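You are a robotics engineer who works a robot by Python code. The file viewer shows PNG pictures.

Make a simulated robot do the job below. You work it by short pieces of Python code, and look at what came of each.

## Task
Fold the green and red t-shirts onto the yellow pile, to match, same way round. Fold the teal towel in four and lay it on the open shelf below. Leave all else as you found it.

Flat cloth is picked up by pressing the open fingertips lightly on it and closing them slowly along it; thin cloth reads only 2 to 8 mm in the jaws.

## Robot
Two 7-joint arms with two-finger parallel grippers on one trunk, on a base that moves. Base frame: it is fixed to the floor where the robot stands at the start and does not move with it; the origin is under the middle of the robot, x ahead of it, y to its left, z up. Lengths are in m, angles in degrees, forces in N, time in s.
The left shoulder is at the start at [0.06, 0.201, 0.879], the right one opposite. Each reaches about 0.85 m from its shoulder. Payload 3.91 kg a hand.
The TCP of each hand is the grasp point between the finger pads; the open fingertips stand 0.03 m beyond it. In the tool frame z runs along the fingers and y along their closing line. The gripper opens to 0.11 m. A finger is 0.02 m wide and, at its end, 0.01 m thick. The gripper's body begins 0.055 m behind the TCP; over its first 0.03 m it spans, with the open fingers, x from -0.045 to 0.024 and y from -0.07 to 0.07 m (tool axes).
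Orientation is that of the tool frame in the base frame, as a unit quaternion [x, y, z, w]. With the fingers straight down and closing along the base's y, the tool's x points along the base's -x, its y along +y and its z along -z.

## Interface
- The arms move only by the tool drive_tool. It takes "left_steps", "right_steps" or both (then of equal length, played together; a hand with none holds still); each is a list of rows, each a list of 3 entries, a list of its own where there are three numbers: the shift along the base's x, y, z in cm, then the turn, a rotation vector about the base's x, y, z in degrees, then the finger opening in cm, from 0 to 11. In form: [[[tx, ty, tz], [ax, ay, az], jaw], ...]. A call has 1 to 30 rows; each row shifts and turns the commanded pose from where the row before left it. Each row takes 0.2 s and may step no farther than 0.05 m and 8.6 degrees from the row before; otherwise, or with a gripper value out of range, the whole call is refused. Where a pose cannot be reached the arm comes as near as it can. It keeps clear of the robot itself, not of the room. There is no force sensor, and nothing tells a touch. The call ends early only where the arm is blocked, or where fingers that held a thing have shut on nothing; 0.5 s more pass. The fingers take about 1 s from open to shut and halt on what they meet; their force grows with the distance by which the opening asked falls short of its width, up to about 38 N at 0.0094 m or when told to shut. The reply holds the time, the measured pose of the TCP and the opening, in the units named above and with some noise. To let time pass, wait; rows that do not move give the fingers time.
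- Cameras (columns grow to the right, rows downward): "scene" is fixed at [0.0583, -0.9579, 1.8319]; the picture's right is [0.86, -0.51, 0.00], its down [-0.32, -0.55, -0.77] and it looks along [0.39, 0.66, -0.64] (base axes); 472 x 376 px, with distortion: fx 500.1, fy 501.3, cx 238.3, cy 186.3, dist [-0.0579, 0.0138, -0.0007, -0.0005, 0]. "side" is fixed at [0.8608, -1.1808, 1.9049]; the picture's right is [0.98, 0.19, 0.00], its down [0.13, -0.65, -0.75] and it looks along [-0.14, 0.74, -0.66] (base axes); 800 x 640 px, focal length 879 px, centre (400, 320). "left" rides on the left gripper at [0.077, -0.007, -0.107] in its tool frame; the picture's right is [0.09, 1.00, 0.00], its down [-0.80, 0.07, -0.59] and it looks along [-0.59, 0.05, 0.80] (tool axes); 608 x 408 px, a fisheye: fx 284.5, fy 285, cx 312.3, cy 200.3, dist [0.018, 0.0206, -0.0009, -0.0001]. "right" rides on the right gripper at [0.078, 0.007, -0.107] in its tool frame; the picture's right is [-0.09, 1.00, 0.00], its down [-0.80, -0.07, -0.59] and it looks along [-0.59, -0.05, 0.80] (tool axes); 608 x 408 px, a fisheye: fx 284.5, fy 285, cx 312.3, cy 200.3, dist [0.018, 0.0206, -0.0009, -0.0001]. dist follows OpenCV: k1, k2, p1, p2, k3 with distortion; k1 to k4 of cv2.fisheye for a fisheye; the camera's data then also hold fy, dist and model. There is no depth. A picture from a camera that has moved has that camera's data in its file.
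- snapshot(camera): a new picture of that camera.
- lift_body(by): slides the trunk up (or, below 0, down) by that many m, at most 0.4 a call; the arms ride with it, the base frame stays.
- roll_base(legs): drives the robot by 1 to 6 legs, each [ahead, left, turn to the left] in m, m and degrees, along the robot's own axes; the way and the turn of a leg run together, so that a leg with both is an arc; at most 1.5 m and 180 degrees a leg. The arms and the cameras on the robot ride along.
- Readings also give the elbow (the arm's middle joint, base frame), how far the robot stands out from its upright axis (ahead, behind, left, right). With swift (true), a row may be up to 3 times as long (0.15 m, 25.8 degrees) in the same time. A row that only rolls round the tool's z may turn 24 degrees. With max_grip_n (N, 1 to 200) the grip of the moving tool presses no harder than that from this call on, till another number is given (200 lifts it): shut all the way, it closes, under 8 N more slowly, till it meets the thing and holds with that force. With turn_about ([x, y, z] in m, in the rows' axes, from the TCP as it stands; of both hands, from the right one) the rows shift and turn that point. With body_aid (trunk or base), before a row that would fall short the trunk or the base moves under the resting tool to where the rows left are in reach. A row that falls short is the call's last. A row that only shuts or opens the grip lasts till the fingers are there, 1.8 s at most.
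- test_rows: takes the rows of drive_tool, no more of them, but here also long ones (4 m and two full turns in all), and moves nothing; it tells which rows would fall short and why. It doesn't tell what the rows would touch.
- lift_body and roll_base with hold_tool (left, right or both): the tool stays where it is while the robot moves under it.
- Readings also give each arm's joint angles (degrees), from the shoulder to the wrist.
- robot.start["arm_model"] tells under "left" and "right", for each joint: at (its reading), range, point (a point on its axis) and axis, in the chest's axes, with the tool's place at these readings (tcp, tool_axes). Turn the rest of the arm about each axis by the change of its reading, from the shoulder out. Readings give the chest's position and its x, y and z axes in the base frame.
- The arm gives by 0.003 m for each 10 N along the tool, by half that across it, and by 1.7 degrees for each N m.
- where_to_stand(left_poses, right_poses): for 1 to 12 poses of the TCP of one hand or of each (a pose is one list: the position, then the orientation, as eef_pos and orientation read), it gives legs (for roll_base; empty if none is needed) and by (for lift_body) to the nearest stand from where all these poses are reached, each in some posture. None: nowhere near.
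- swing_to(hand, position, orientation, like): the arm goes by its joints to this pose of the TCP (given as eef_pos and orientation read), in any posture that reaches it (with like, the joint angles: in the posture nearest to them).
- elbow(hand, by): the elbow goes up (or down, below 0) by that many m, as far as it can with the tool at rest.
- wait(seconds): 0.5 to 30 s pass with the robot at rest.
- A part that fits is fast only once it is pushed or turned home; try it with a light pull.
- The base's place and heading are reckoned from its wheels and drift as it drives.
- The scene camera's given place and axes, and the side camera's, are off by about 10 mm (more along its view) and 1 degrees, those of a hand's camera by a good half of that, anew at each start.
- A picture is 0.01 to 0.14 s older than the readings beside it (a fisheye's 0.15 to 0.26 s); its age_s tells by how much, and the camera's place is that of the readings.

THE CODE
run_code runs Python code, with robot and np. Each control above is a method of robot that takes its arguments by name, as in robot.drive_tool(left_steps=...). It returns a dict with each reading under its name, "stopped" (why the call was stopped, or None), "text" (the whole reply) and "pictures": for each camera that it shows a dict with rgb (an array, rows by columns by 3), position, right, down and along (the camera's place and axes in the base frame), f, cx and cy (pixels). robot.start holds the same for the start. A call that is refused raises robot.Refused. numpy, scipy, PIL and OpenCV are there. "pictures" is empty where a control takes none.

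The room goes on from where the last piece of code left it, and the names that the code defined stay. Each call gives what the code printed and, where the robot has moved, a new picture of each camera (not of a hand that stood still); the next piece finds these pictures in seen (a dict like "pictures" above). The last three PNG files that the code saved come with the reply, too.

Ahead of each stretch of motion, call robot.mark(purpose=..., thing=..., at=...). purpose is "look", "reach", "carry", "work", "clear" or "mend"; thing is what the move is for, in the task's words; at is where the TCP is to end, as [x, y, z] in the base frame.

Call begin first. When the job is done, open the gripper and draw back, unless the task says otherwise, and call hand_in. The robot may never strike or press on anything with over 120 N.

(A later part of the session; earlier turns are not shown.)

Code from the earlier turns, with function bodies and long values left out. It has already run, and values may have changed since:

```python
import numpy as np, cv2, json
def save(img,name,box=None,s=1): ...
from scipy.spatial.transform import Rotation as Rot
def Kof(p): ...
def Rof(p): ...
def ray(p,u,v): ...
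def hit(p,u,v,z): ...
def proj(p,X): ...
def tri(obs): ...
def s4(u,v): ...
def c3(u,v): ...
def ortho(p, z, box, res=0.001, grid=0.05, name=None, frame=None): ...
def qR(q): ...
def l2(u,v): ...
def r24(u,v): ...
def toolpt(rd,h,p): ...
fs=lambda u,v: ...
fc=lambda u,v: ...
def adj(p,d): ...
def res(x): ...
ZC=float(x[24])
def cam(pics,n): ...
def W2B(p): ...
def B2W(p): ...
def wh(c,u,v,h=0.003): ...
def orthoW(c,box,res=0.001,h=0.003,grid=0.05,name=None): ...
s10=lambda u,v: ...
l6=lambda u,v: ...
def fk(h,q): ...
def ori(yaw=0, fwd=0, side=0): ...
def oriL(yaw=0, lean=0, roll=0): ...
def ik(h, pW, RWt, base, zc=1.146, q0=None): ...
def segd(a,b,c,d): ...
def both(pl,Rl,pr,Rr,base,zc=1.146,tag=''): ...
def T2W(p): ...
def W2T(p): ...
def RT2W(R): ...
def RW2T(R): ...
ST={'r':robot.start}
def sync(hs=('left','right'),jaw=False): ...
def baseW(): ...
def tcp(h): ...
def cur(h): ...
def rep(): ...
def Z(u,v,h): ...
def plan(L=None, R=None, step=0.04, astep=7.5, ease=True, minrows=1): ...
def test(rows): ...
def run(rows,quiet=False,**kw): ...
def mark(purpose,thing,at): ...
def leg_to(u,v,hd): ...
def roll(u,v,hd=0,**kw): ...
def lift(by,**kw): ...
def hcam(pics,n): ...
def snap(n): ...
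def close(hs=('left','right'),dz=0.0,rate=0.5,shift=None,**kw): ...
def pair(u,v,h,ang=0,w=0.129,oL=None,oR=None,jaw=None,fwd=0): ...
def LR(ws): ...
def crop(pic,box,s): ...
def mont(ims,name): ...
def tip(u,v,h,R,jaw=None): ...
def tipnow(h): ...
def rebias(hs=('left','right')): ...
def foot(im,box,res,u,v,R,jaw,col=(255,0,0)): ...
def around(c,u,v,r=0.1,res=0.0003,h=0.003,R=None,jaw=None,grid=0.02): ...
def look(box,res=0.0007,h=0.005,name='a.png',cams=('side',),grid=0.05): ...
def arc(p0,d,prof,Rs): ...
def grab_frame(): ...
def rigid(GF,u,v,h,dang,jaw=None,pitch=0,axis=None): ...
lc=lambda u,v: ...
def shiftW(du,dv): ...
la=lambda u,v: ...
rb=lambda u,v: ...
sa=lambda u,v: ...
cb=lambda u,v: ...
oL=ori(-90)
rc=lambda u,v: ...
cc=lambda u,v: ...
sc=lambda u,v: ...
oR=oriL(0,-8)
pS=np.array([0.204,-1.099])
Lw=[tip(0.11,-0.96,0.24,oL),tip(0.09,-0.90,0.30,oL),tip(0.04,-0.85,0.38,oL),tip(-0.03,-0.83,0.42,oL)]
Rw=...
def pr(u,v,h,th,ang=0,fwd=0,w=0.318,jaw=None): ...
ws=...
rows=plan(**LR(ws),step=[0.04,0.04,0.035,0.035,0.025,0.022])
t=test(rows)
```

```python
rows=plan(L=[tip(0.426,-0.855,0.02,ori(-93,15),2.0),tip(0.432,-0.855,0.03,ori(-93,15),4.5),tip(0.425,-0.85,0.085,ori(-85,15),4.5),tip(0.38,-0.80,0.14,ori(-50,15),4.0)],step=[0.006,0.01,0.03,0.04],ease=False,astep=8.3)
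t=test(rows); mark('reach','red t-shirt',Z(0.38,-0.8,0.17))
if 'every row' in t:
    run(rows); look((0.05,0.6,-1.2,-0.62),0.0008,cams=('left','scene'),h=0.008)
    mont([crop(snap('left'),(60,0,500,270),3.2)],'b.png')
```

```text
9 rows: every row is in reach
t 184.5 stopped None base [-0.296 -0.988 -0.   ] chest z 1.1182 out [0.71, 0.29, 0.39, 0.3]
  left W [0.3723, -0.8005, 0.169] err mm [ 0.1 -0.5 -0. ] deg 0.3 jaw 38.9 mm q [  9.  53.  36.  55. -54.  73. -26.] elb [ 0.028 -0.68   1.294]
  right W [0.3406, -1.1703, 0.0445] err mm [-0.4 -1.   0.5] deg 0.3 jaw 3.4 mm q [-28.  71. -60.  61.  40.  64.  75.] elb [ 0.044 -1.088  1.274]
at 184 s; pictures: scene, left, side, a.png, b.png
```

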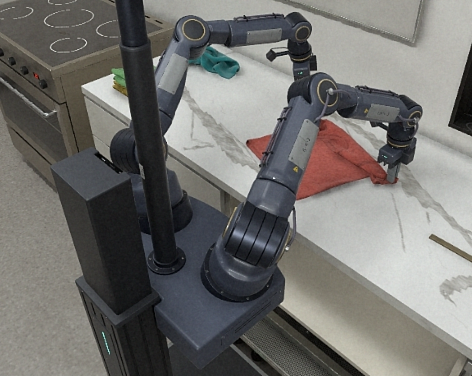

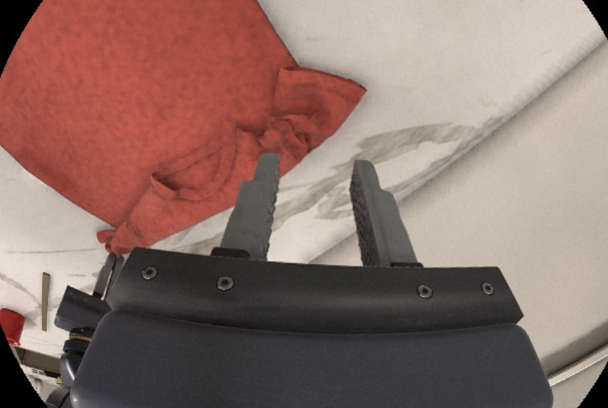

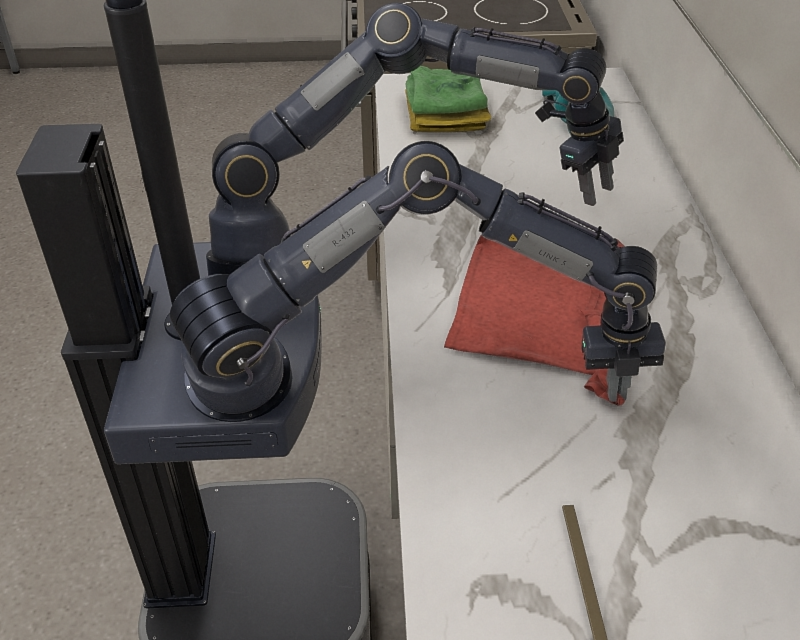

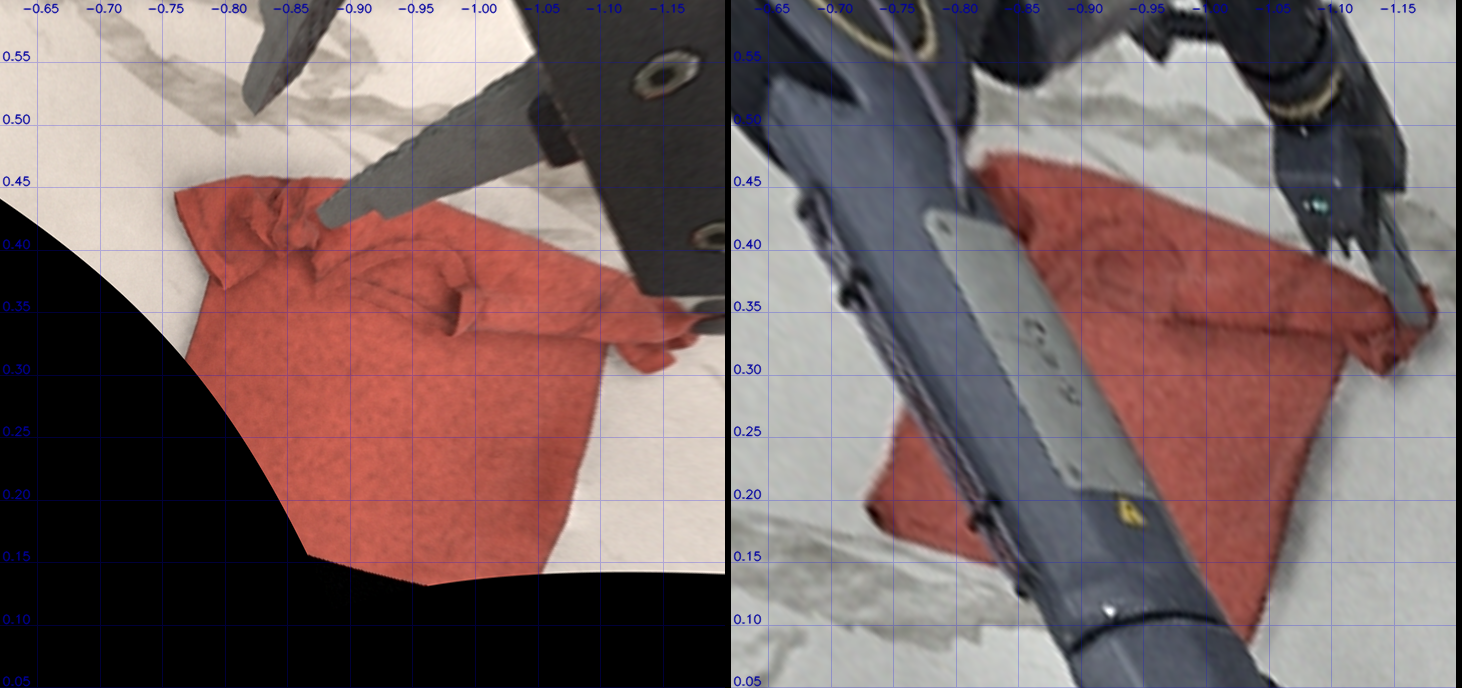

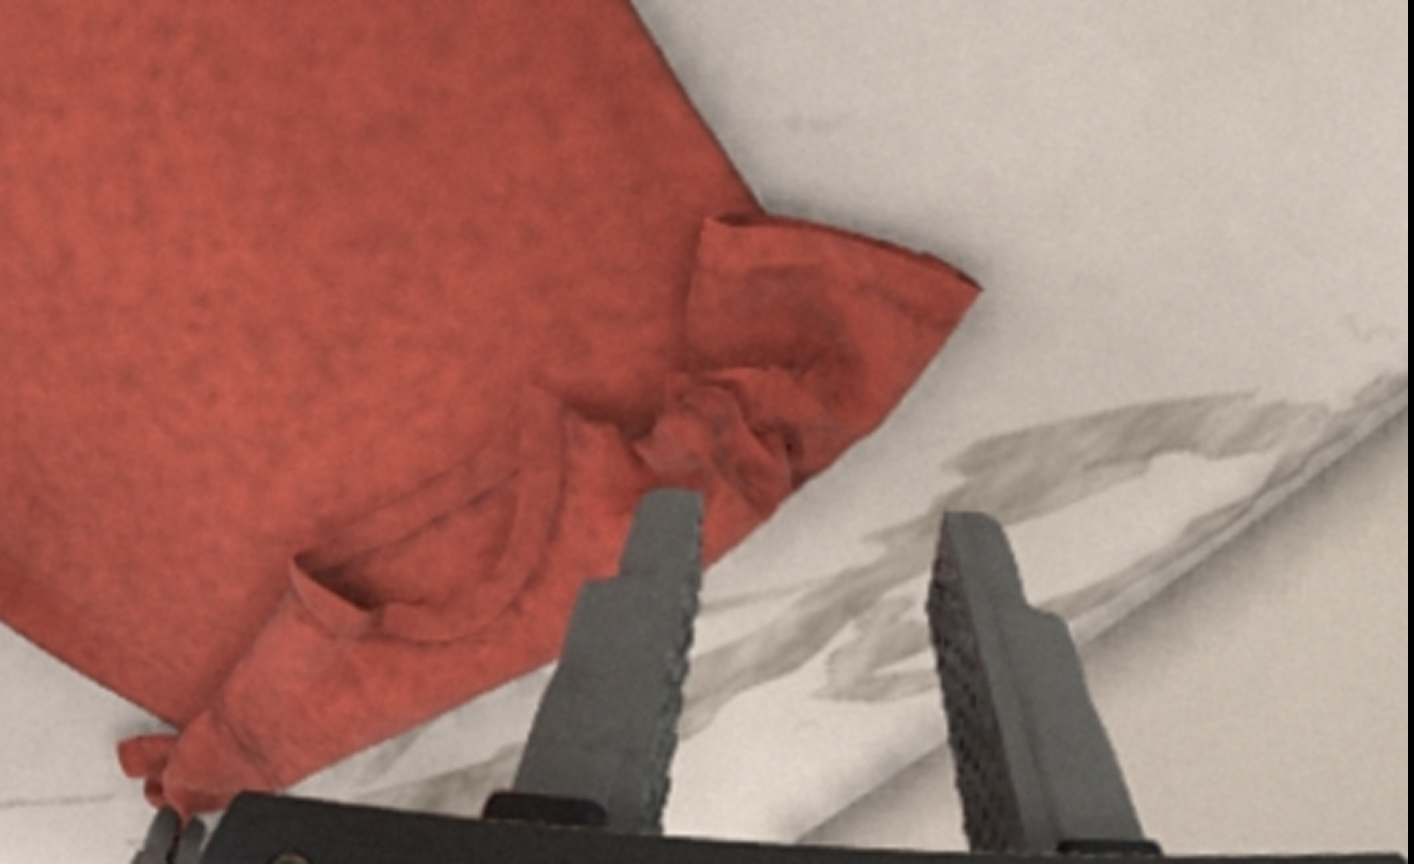

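```python
L1=snap('left');C1=snap('scene');S1=snap('side')
pc=proj(C1,W2B(Z(0.345,-0.968,0.008)))[0]
X,e_=tri([(L1,60+297/3.2,555/3.2),(C1,*pc)]); print('neck',B2W(X)-[0,0,ZC],e_)
oH=oriL(-16,8); oN=oriL(-16,12)
Lw=[tip(0.33,-0.79,0.125,ori(-42,13),3.6),tip(0.27,-0.775,0.09,ori(-30,10),3.2),tip(0.22,-0.757,0.055,oH,3.0),tip(0.205,-0.755,0.035,oH,3.0)]
Rw=[tip(0.343,-1.172,0.02,ori(-93,4),3.0),tip(0.343,-1.165,0.065,ori(-85,5),3.6),tip(0.335,-1.04,0.085,oriL(-40,10),3.6),tip(0.335,-0.99,0.055,oN,3.6)]
rows=plan(L=Lw,R=Rw,step=[0.04,0.035,0.04,0.03],astep=8.3)
t=test(rows); mark('reach','red t-shirt',Z(0.335,-0.99,0.04))
if 'every row' in t:
    run(rows); L1=snap('left');R1=snap('right')
    mont([around(L1,0.205,-0.755,R=oH,jaw=3.0),around(R1,0.335,-0.99,R=oN,jaw=3.6,h=0.012)],'a.png')
    mont([crop(R1,(60,0,560,270),2.8)],'b.png')
```

```text
neck [ 0.333 -0.974  0.015] [0.0022, 0.0022]
13 rows: every row is in reach
t 188.1 stopped None base [-0.296 -0.988 -0.   ] chest z 1.1179 out [0.66, 0.29, 0.46, 0.3]
  left W [0.2011, -0.7539, 0.0648] err mm [ 0.2 -0.   0.1] deg 0.1 jaw 31.8 mm q [ 25.  36.  31. 100. -49.  50.  16.] elb [-0.057 -0.614  1.344]
  right W [0.3285, -0.9898, 0.0848] err mm [-0.5 -1.5  0.4] deg 0.2 jaw 36.3 mm q [-44.  71. -49.  58.  22.  60.  27.] elb [-0.007 -1.022  1.297]
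at 188 s; pictures: scene, right, left, side, a.png, b.png
```

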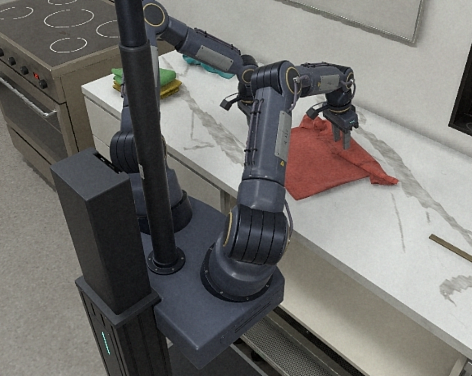

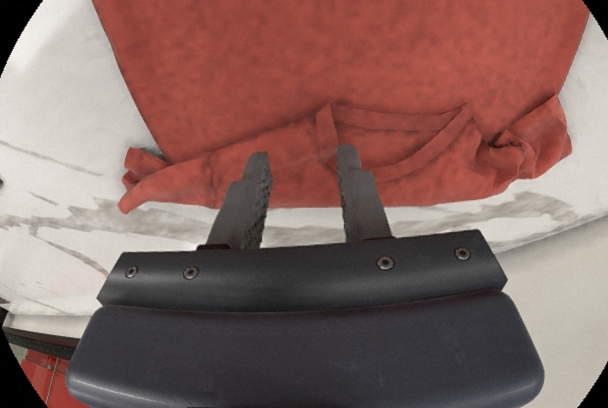

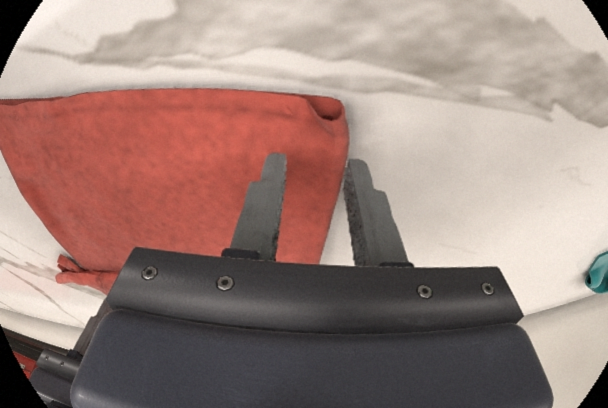

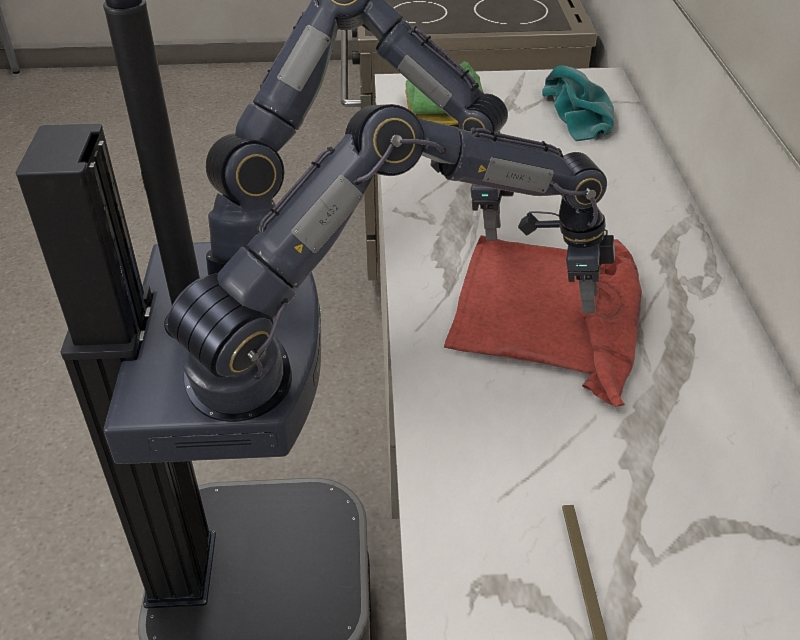

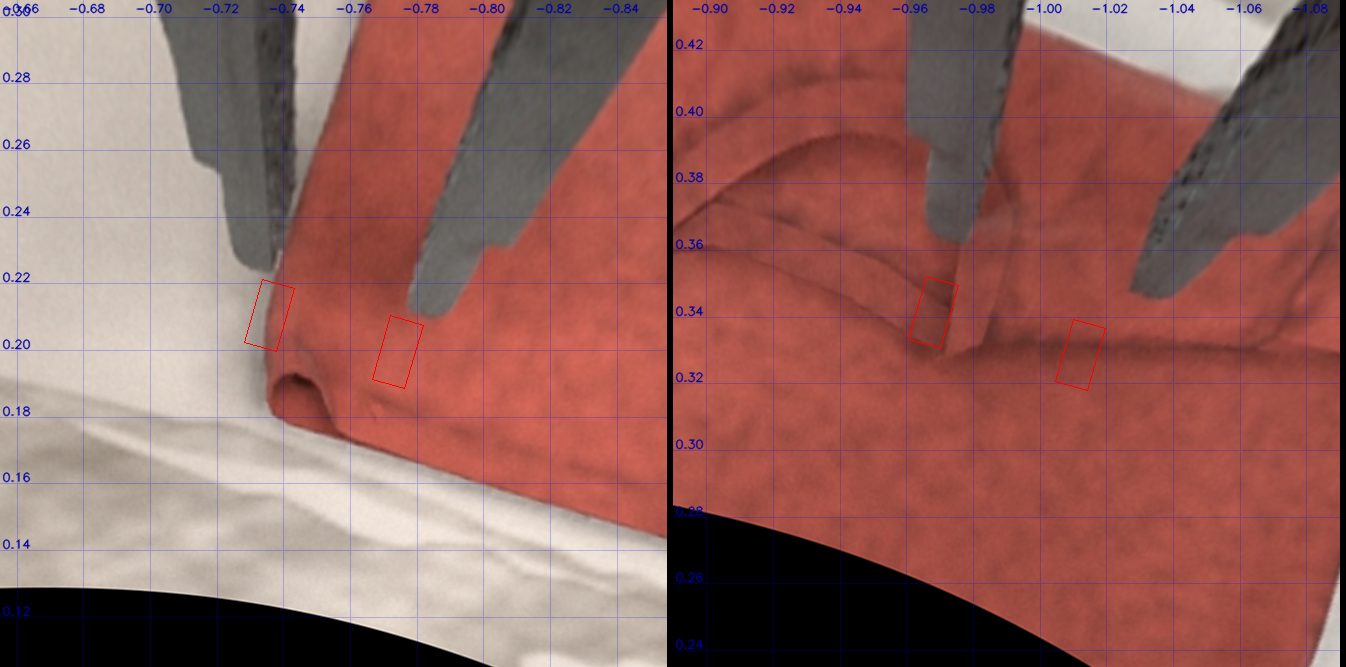

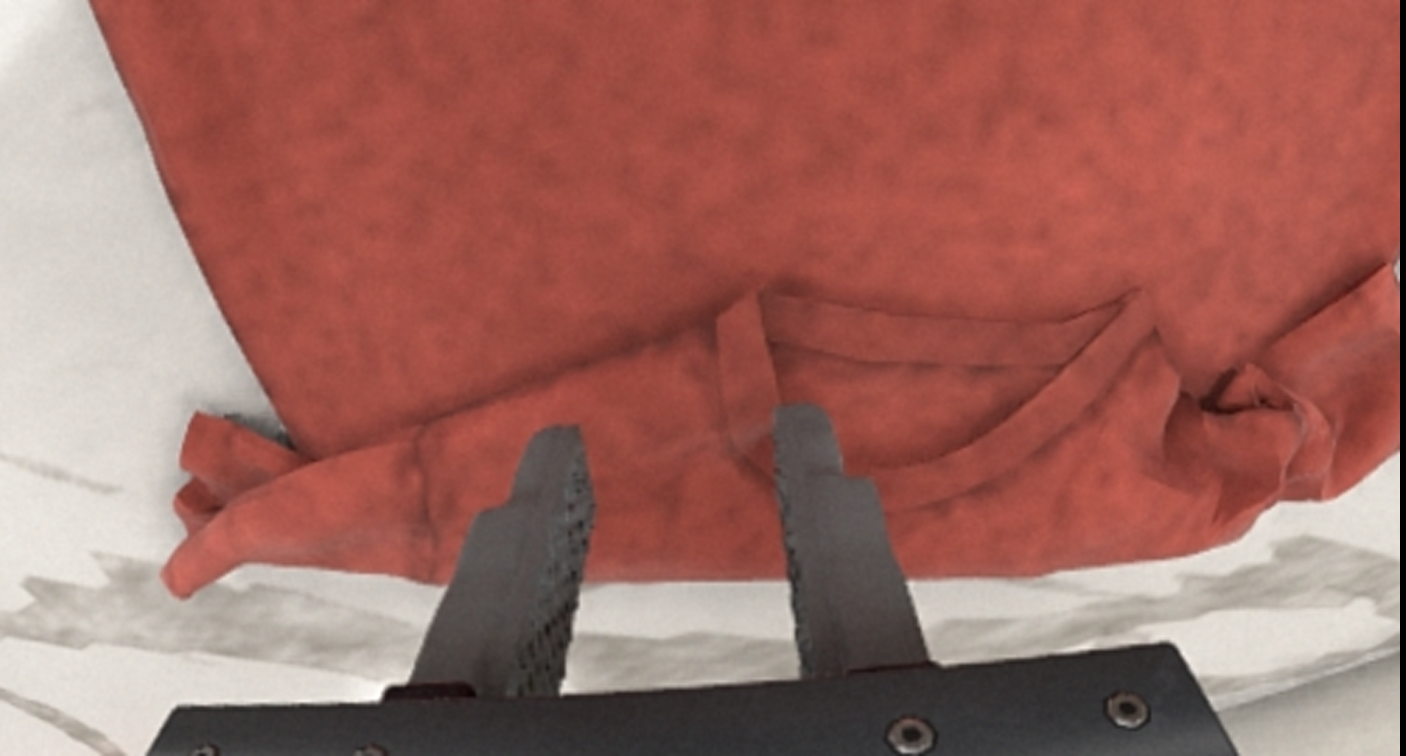

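```python
n=np.array([0.276,0.961])
rows=plan(L=[tip(0.202,-0.759,0.014,oH),tip(0.202,-0.759,0.002,oH)],R=[tip(0.346,-0.982,0.022,oN,3.4),tip(0.346,-0.982,0.0095,oN)],step=[0.022,0.008])
run(rows,quiet=True)
close(shift={'left':[*(-0.012*n),0],'right':[*(-0.012*n),0]},rate=0.55)
if ST['r']['right_gripper_width']>0.0005:
    p=tipnow('right')
    rows=plan(R=[tip(p[0]+0.012,p[1]-0.003,0.035,oN),tip(p[0]+0.04,p[1]-0.008,0.065,oriL(-16,16))],step=0.02)
    mark('work','red t-shirt',Z(0.39,-1.0,0.09)); run(rows)
    mont([crop(snap('side'),(430,220,670,420),4)],'a.png')
```

```text
t 191.6 stopped None base [-0.296 -0.988 -0.   ] chest z 1.1182 out [0.67, 0.29, 0.45, 0.3]
  left W [0.1954, -0.7692, 0.0346] err mm [0.7 0.2 2.8] deg 0.3 jaw 4.5 mm q [ 23.  39.  28. 103. -54.  45.  21.] elb [-0.041 -0.621  1.335]
  right W [0.3362, -0.993, 0.0394] err mm [-0.5 -1.2  0.5] deg 0.2 jaw 2.9 mm q [-41.  76. -48.  57.  25.  56.  26.] elb [ 0.008 -1.017  1.272]
t 193.2 stopped None base [-0.296 -0.988 -0.   ] chest z 1.1182 out [0.7, 0.29, 0.45, 0.3]
  left W [0.1953, -0.7694, 0.0346] err mm [ 0.6 -0.   2.8] deg 0.3 jaw 4.5 mm q [ 23.  39.  28. 103. -54.  45.  21.] elb [-0.041 -0.621  1.335]
  right W [0.3731, -1.0016, 0.094] err mm [-1.  -1.1  0.1] deg 0.3 jaw 2.9 mm q [-39.  74. -50.  47.  22.  62.  27.] elb [ 0.017 -1.031  1.274]
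at 193 s; pictures: scene, right, left, side, a.png
```

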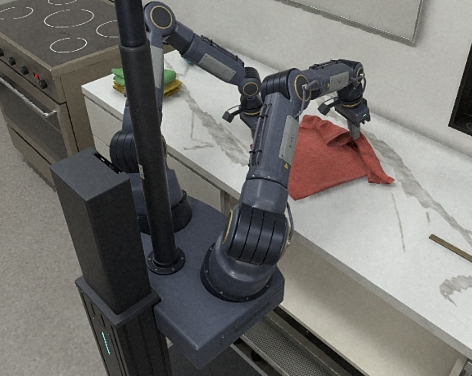

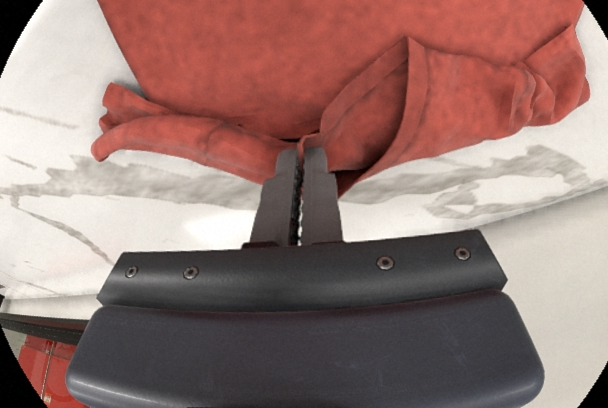

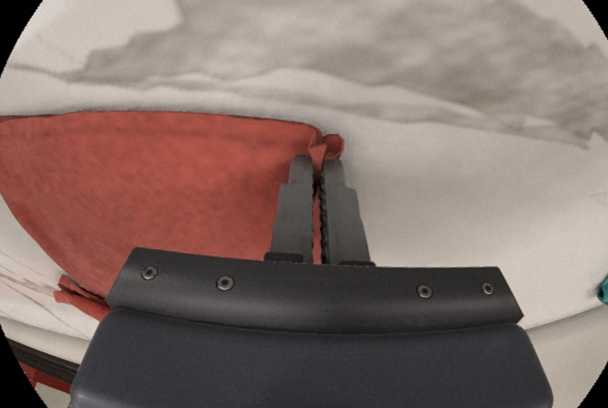

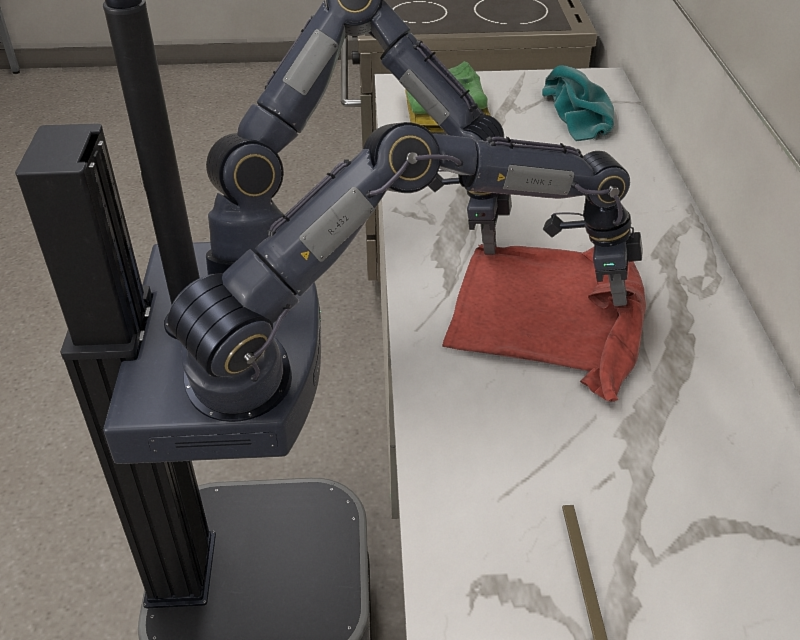

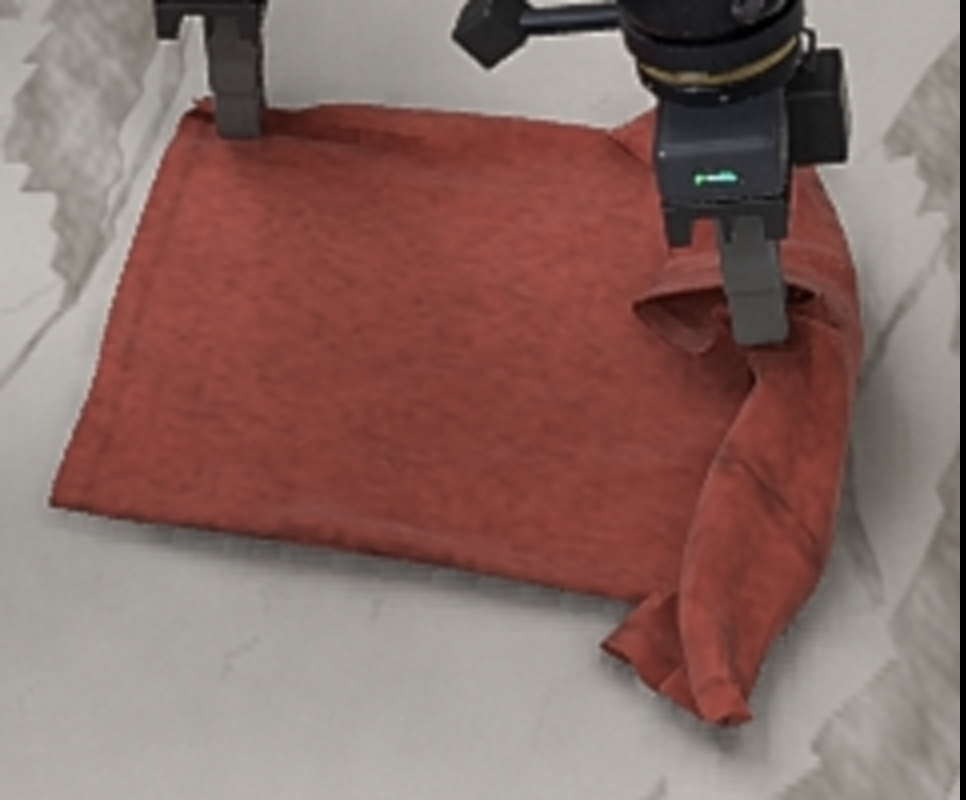

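```python
Lw=[tip(0.185,-0.771,0.011,oH),tip(0.13,-0.772,0.011,oriL(-12,9)),tip(0.078,-0.775,0.011,oriL(-8,10))]
Rw=[tip(0.392,-1.003,0.09,oriL(-15,17)),tip(0.405,-0.998,0.105,oriL(-12,18)),tip(0.425,-0.995,0.06,oriL(-8,20))]
rows=plan(L=Lw,R=Rw,step=0.02)
t=test(rows); mark('work','red t-shirt',Rw[-1][0])
if 'every row' in t:
    run(rows); look((-0.03,0.55,-1.25,-0.6),0.0008,cams=('side','right'),h=0.006)
```

```text
8 rows: every row is in reach
t 195.4 stopped None base [-0.296 -0.988 -0.   ] chest z 1.1185 out [0.74, 0.29, 0.43, 0.3]
  left W [0.0727, -0.7749, 0.0414] err mm [-0.1 -0.7  0.8] deg 0.3 jaw 4.3 mm q [ 22.  24.  24. 130. -61.  32.  44.] elb [-0.112 -0.635  1.392]
  right W [0.4138, -0.995, 0.0887] err mm [-1.  -1.4  0.5] deg 0.2 jaw 2.9 mm q [-33.  79. -48.  35.  21.  62.  22.] elb [ 0.04  -1.044  1.243]
at 196 s; pictures: scene, right, left, side, a.png
```

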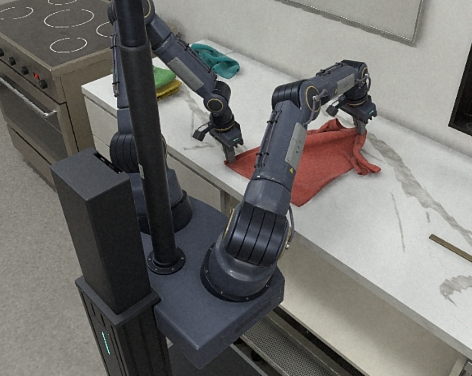

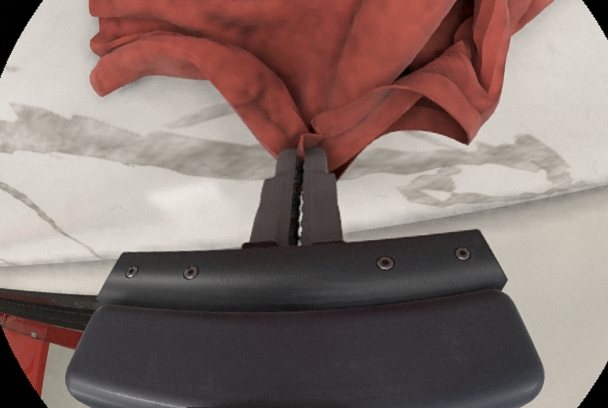

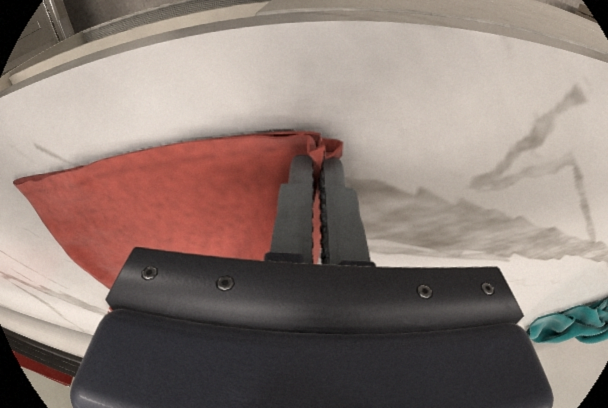

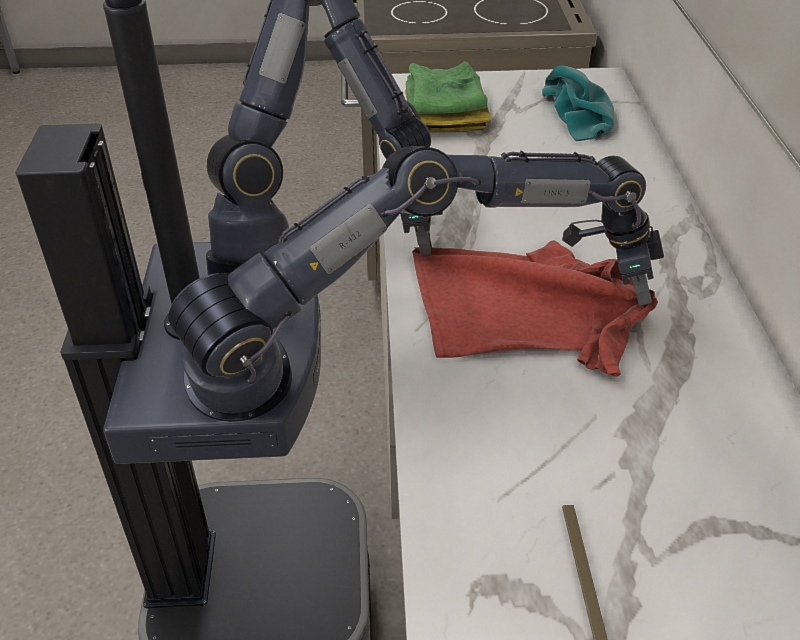

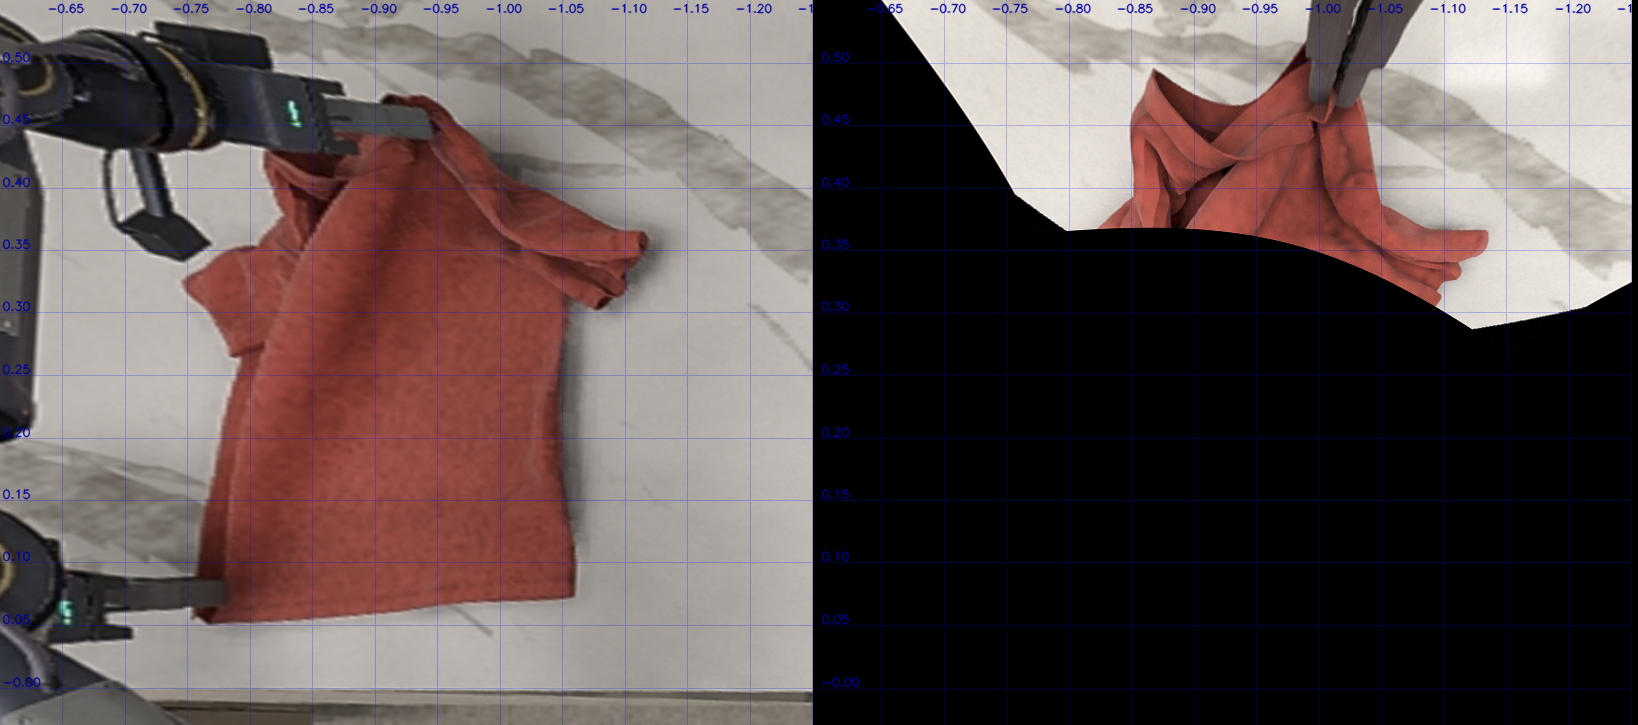

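```python
Lw=[tip(0.072,-0.775,0.008,oriL(-6,10),0),tip(0.072,-0.766,0.009,oriL(-6,10),3.0),tip(0.08,-0.76,0.05,oriL(-8,10),3.4),tip(0.22,-0.75,0.09,oriL(-35,5),3.4),tip(0.31,-0.755,0.085,oriL(-55,0),3.4)]
Rw=[tip(0.43,-0.985,0.02,oriL(-6,20),0),tip(0.436,-0.985,0.021,oriL(-6,20),3.0),tip(0.445,-0.99,0.06,oriL(0,20),3.4),tip(0.39,-1.06,0.09,oriL(35,8),3.4),tip(0.35,-1.10,0.085,oriL(60,0),3.4)]
rows=plan(L=Lw,R=Rw,step=[0.02,0.005,0.03,0.04,0.04],astep=8.3)
t=test(rows); mark('reach','red t-shirt',Lw[-1][0])
if 'every row' in t:
    run(rows); look((0.15,0.55,-1.2,-0.65),0.0006,cams=('left','right'),h=0.008,grid=0.05)
    mont([crop(snap('side'),(400,210,670,400),4.5)],'b.png')
```

```text
14 rows: every row is in reach
t 199.0 stopped None base [-0.296 -0.988 -0.   ] chest z 1.1178 out [0.71, 0.29, 0.42, 0.29]
  left W [0.31, -0.7558, 0.1152] err mm [ 0.  -0.8  0.2] deg 0.2 jaw 32.2 mm q [ 16.  52.  35.  62. -48.  80. -34.] elb [ 0.019 -0.649  1.286]
  right W [0.349, -1.1012, 0.1159] err mm [-1.  -1.2  0.9] deg 0.4 jaw 34.2 mm q [-25.  65. -37.  45.  14.  78. -57.] elb [ 0.04  -1.12   1.297]
at 199 s; pictures: scene, right, left, side, a.png, b.png
```

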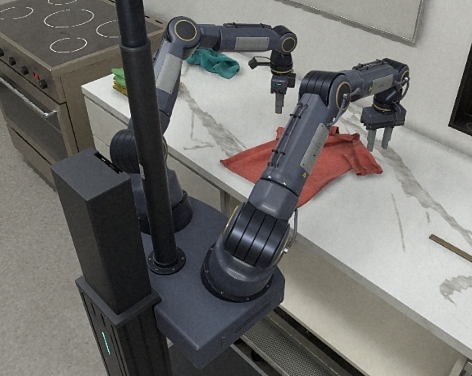

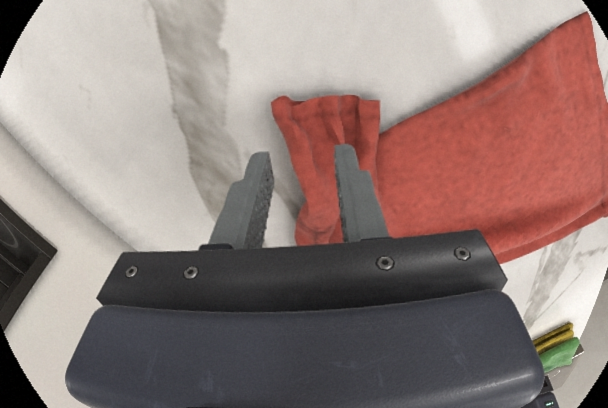

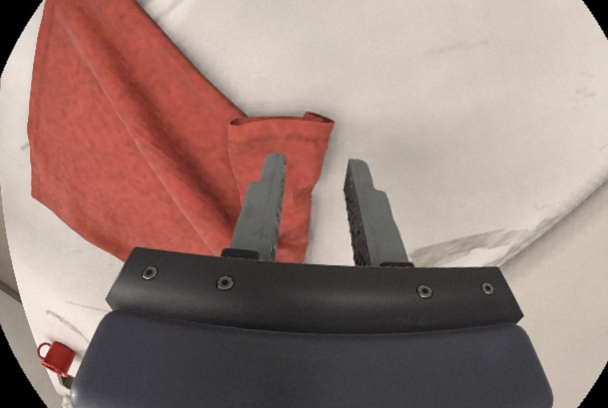

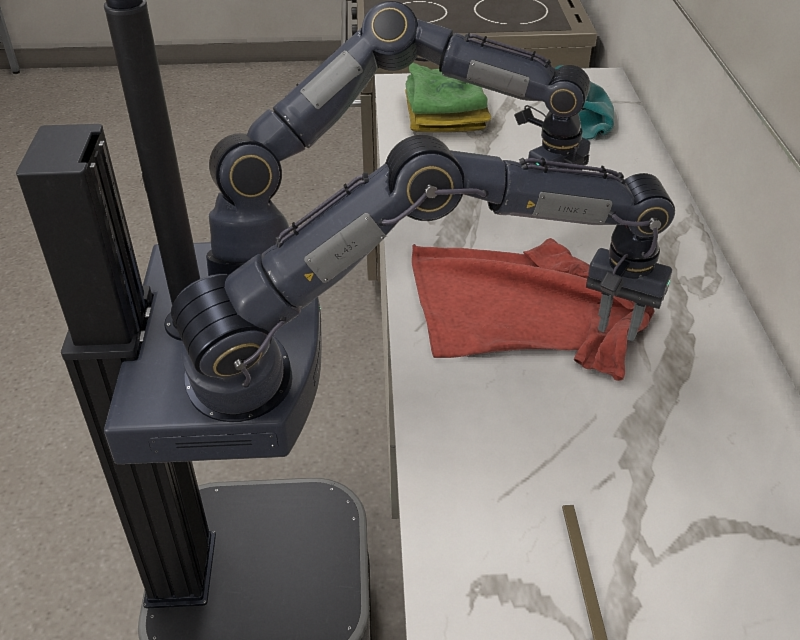

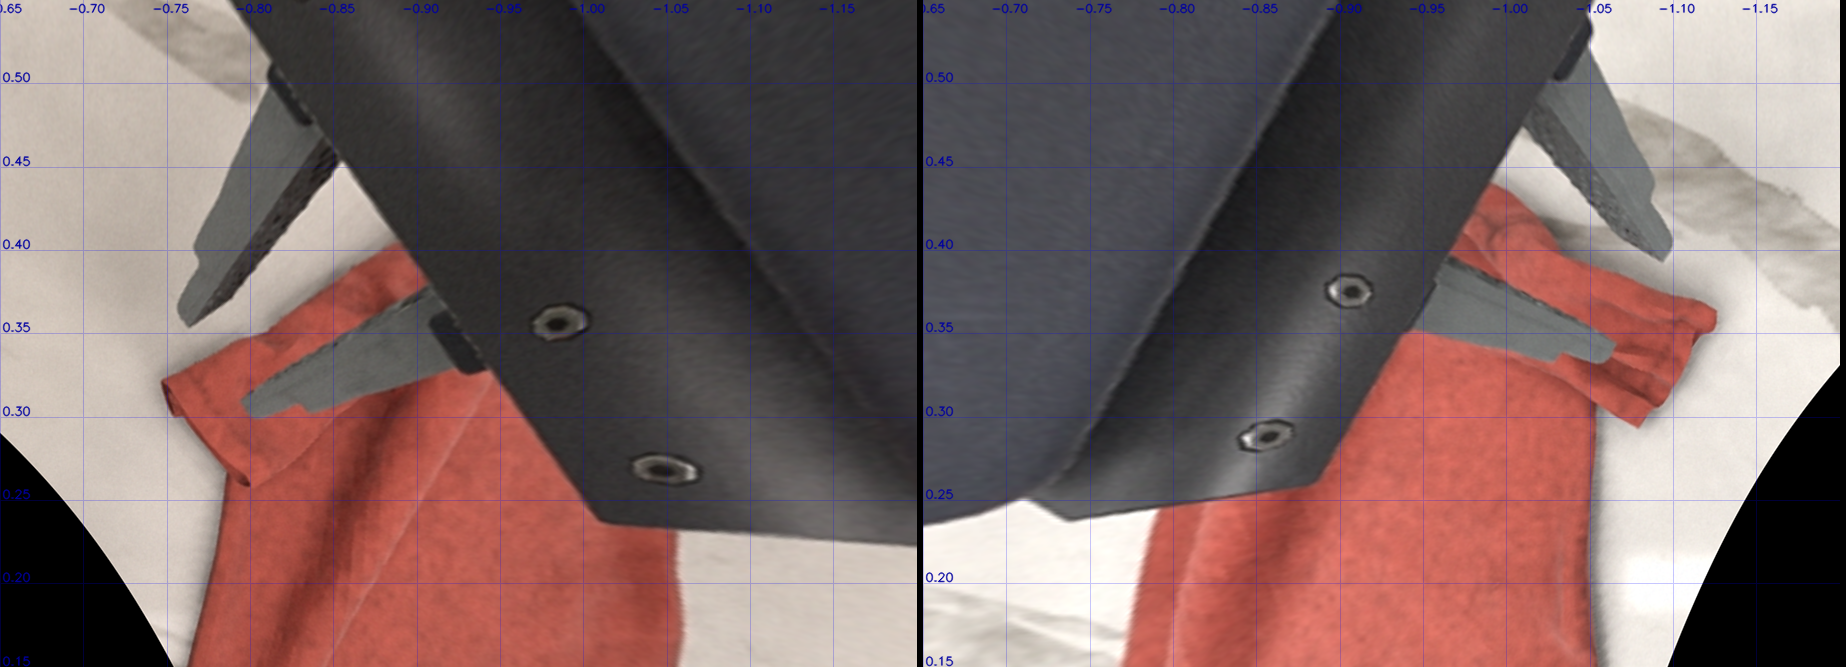

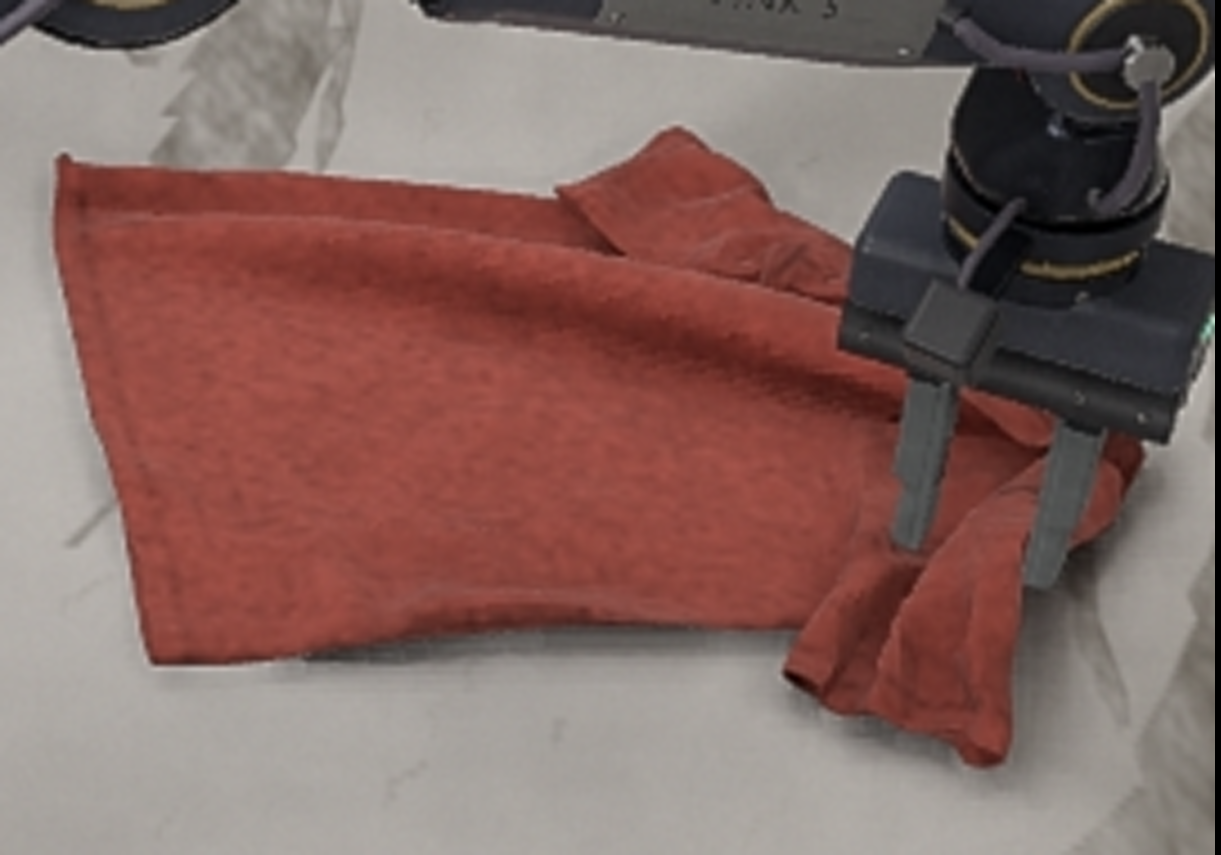

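```python
L1=snap('left');R1=snap('right');S1=snap('side');C1=snap('scene')
mont([crop(L1,(200,90,360,270),5.5),crop(R1,(255,80,400,250),5.5)],'a.png')
mont([crop(S1,(510,228,610,290),9),crop(C1,(290,105,390,185),7)],'b.png')
print('near corner',[B2W(a)-[0,0,ZC] if i==0 else a for i,a in enumerate(tri([(L1,228,123),(S1,400+556/4.5,210+188/4.5)]))])
print('far corner',[B2W(a)-[0,0,ZC] if i==0 else a for i,a in enumerate(tri([(L1,334,122),(S1,400+675/4.5,210+128/4.5)]))])
print('R tip',[B2W(a)-[0,0,ZC] if i==0 else a for i,a in enumerate(tri([(R1,273,100),(S1,400+1000/4.5,210+763/4.5)]))])
```

```text
near corner [array([ 0.258, -0.796,  0.017]), [0.0002, 0.0002]]
far corner [array([ 0.319, -0.746,  0.01 ]), [0.002, 0.002]]
R tip [array([ 0.364, -1.126,  0.004]), [0.0017, 0.0017]]
at 199 s; pictures: a.png, b.png
```

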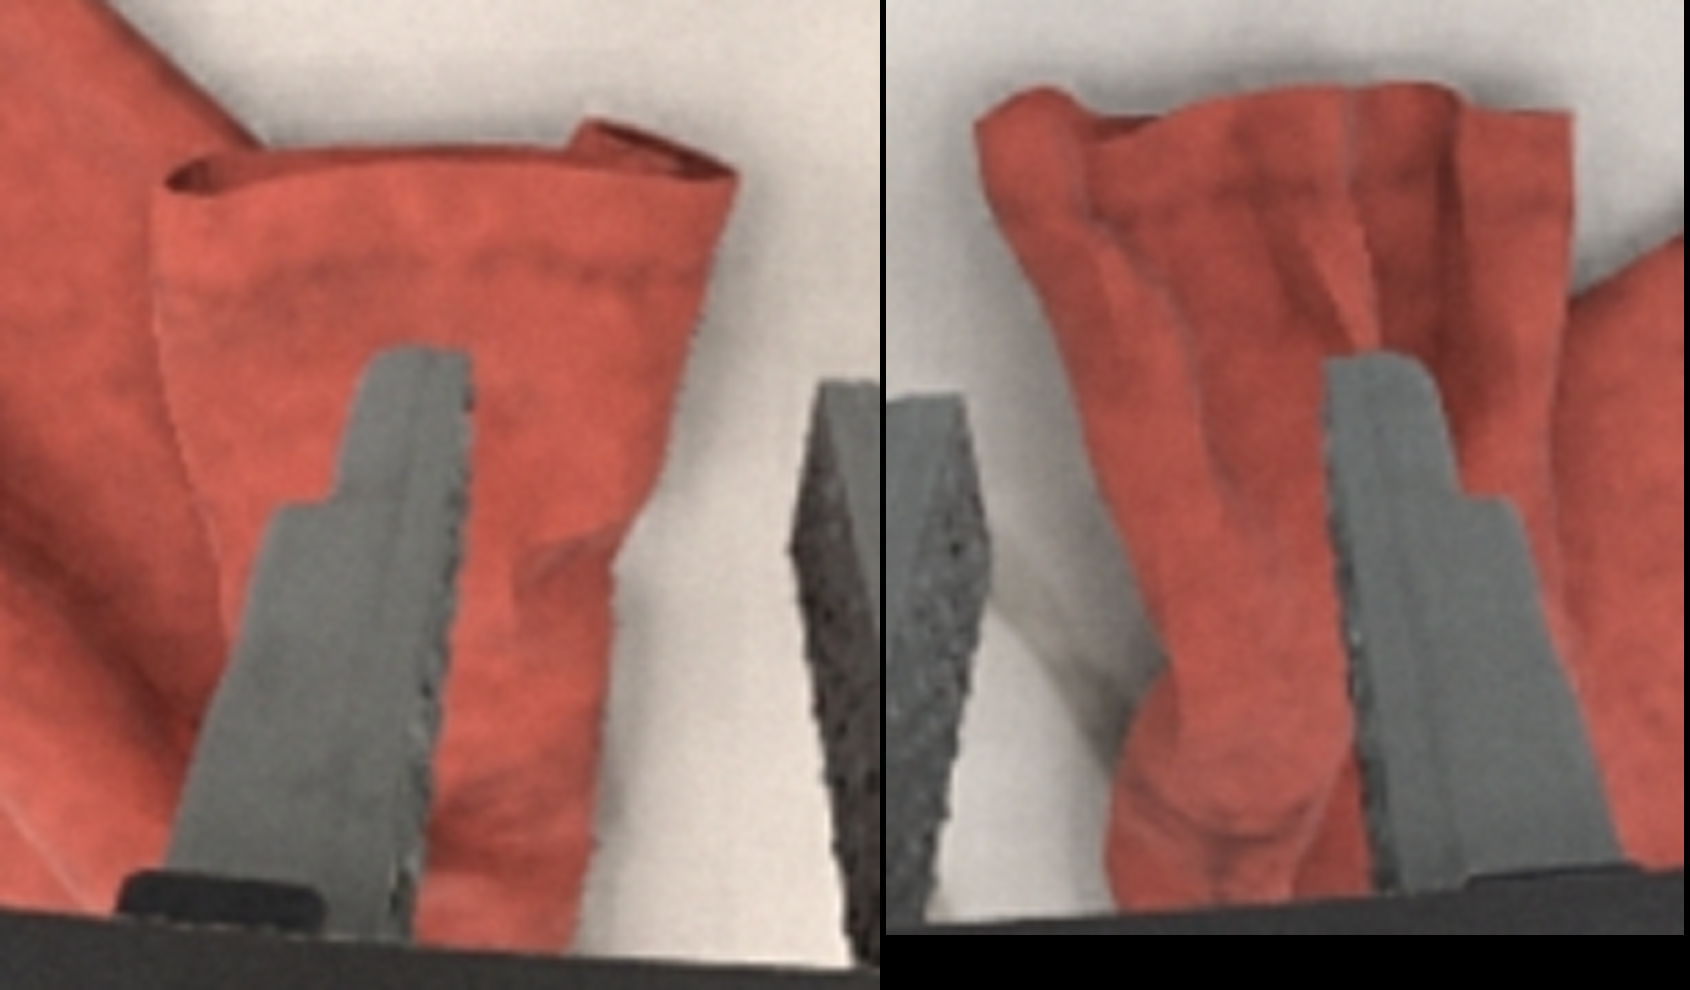

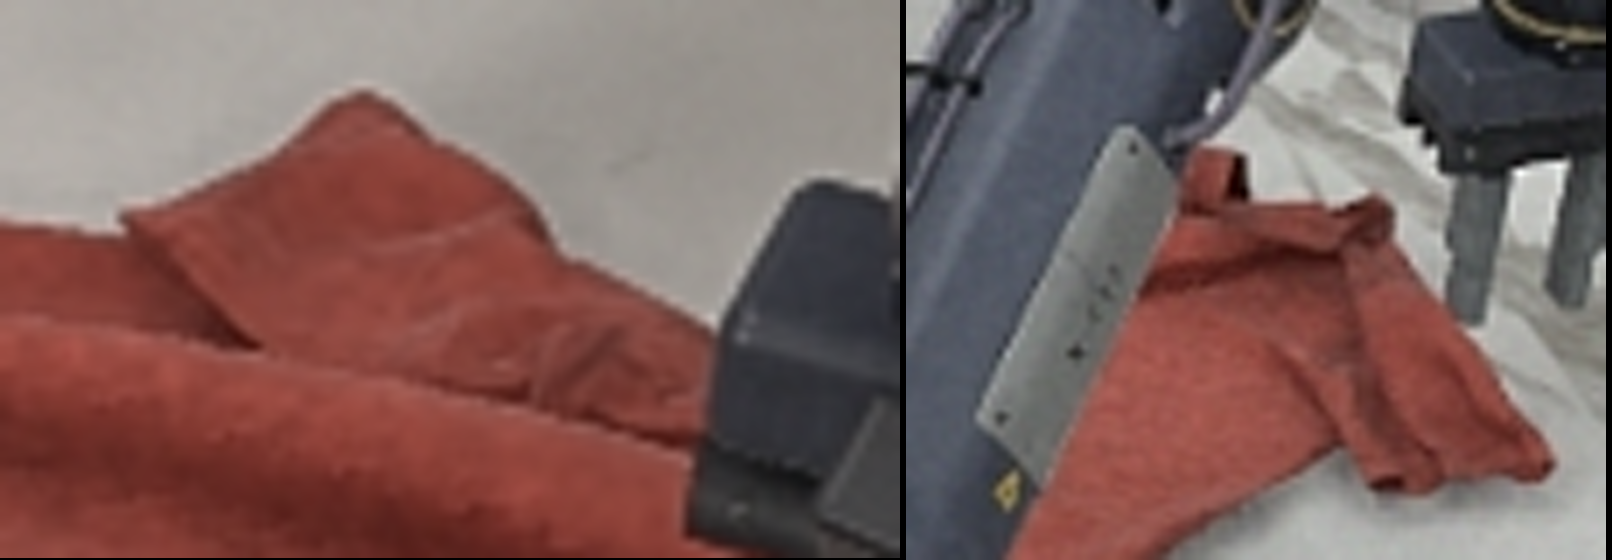

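```python
oL=ori(-51); oR=ori(72); pL=np.array([0.2763,-0.803]); pR=np.array([0.3586,-1.104])
rows=plan(L=[tip(*pL,0.04,oL,3.3),tip(*pL,0.018,oL),tip(*pL,0.008,oL)],R=[tip(*pR,0.04,oR,3.3),tip(*pR,0.012,oR),tip(*pR,0.001,oR)],step=[0.035,0.02,0.008])
t=test(rows); mark('reach','red t-shirt',Z(*pL,0.038))
run(rows,quiet=True)
close(shift={'left':[0.0095,0.0077,0],'right':[-0.011,0.0035,0]},rate=0.55)
if min(ST['r']['right_gripper_width'],ST['r']['left_gripper_width'])>0.0005:
    rows=plan(L=[tip(0.292,-0.788,0.035,oL),tip(0.32,-0.765,0.07,ori(-58))],R=[tip(0.35,-1.10,0.02,oR),tip(0.36,-1.105,0.05,oR)],step=0.025)
    mark('work','red t-shirt',Z(0.32,-0.765,0.1)); run(rows)
    mont([crop(snap('side'),(400,200,670,400),4.5)],'a.png')
```

```text
6 rows: every row is in reach
t 202.0 stopped None base [-0.296 -0.988 -0.   ] chest z 1.1175 out [0.7, 0.29, 0.42, 0.29]
  left W [0.2856, -0.7954, 0.0388] err mm [-0.2 -0.1  0.8] deg 0.3 jaw 2.4 mm q [ 16.  56.  33.  73. -51.  69. -21.] elb [ 0.031 -0.652  1.268]
  right W [0.3476, -1.102, 0.034] err mm [-0.  -1.5  3. ] deg 0.2 jaw 3.2 mm q [-22.  70. -35.  50.  14.  68. -69.] elb [ 0.057 -1.116  1.267]
t 203.5 stopped None base [-0.296 -0.988 -0.   ] chest z 1.1175 out [0.72, 0.29, 0.41, 0.29]
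  left W [0.3199, -0.766, 0.1007] err mm [-0.1 -1.   0.7] deg 0.3 jaw 2.4 mm q [ 14.  55.  35.  60. -49.  79. -37.] elb [ 0.031 -0.657  1.274]
  right W [0.359, -1.1067, 0.0806] err mm [-1.  -1.7  0.6] deg 0.3 jaw 3.2 mm q [-22.  68. -35.  43.  13.  76. -69.] elb [ 0.054 -1.125  1.274]
at 204 s; pictures: scene, right, left, side, a.png
```

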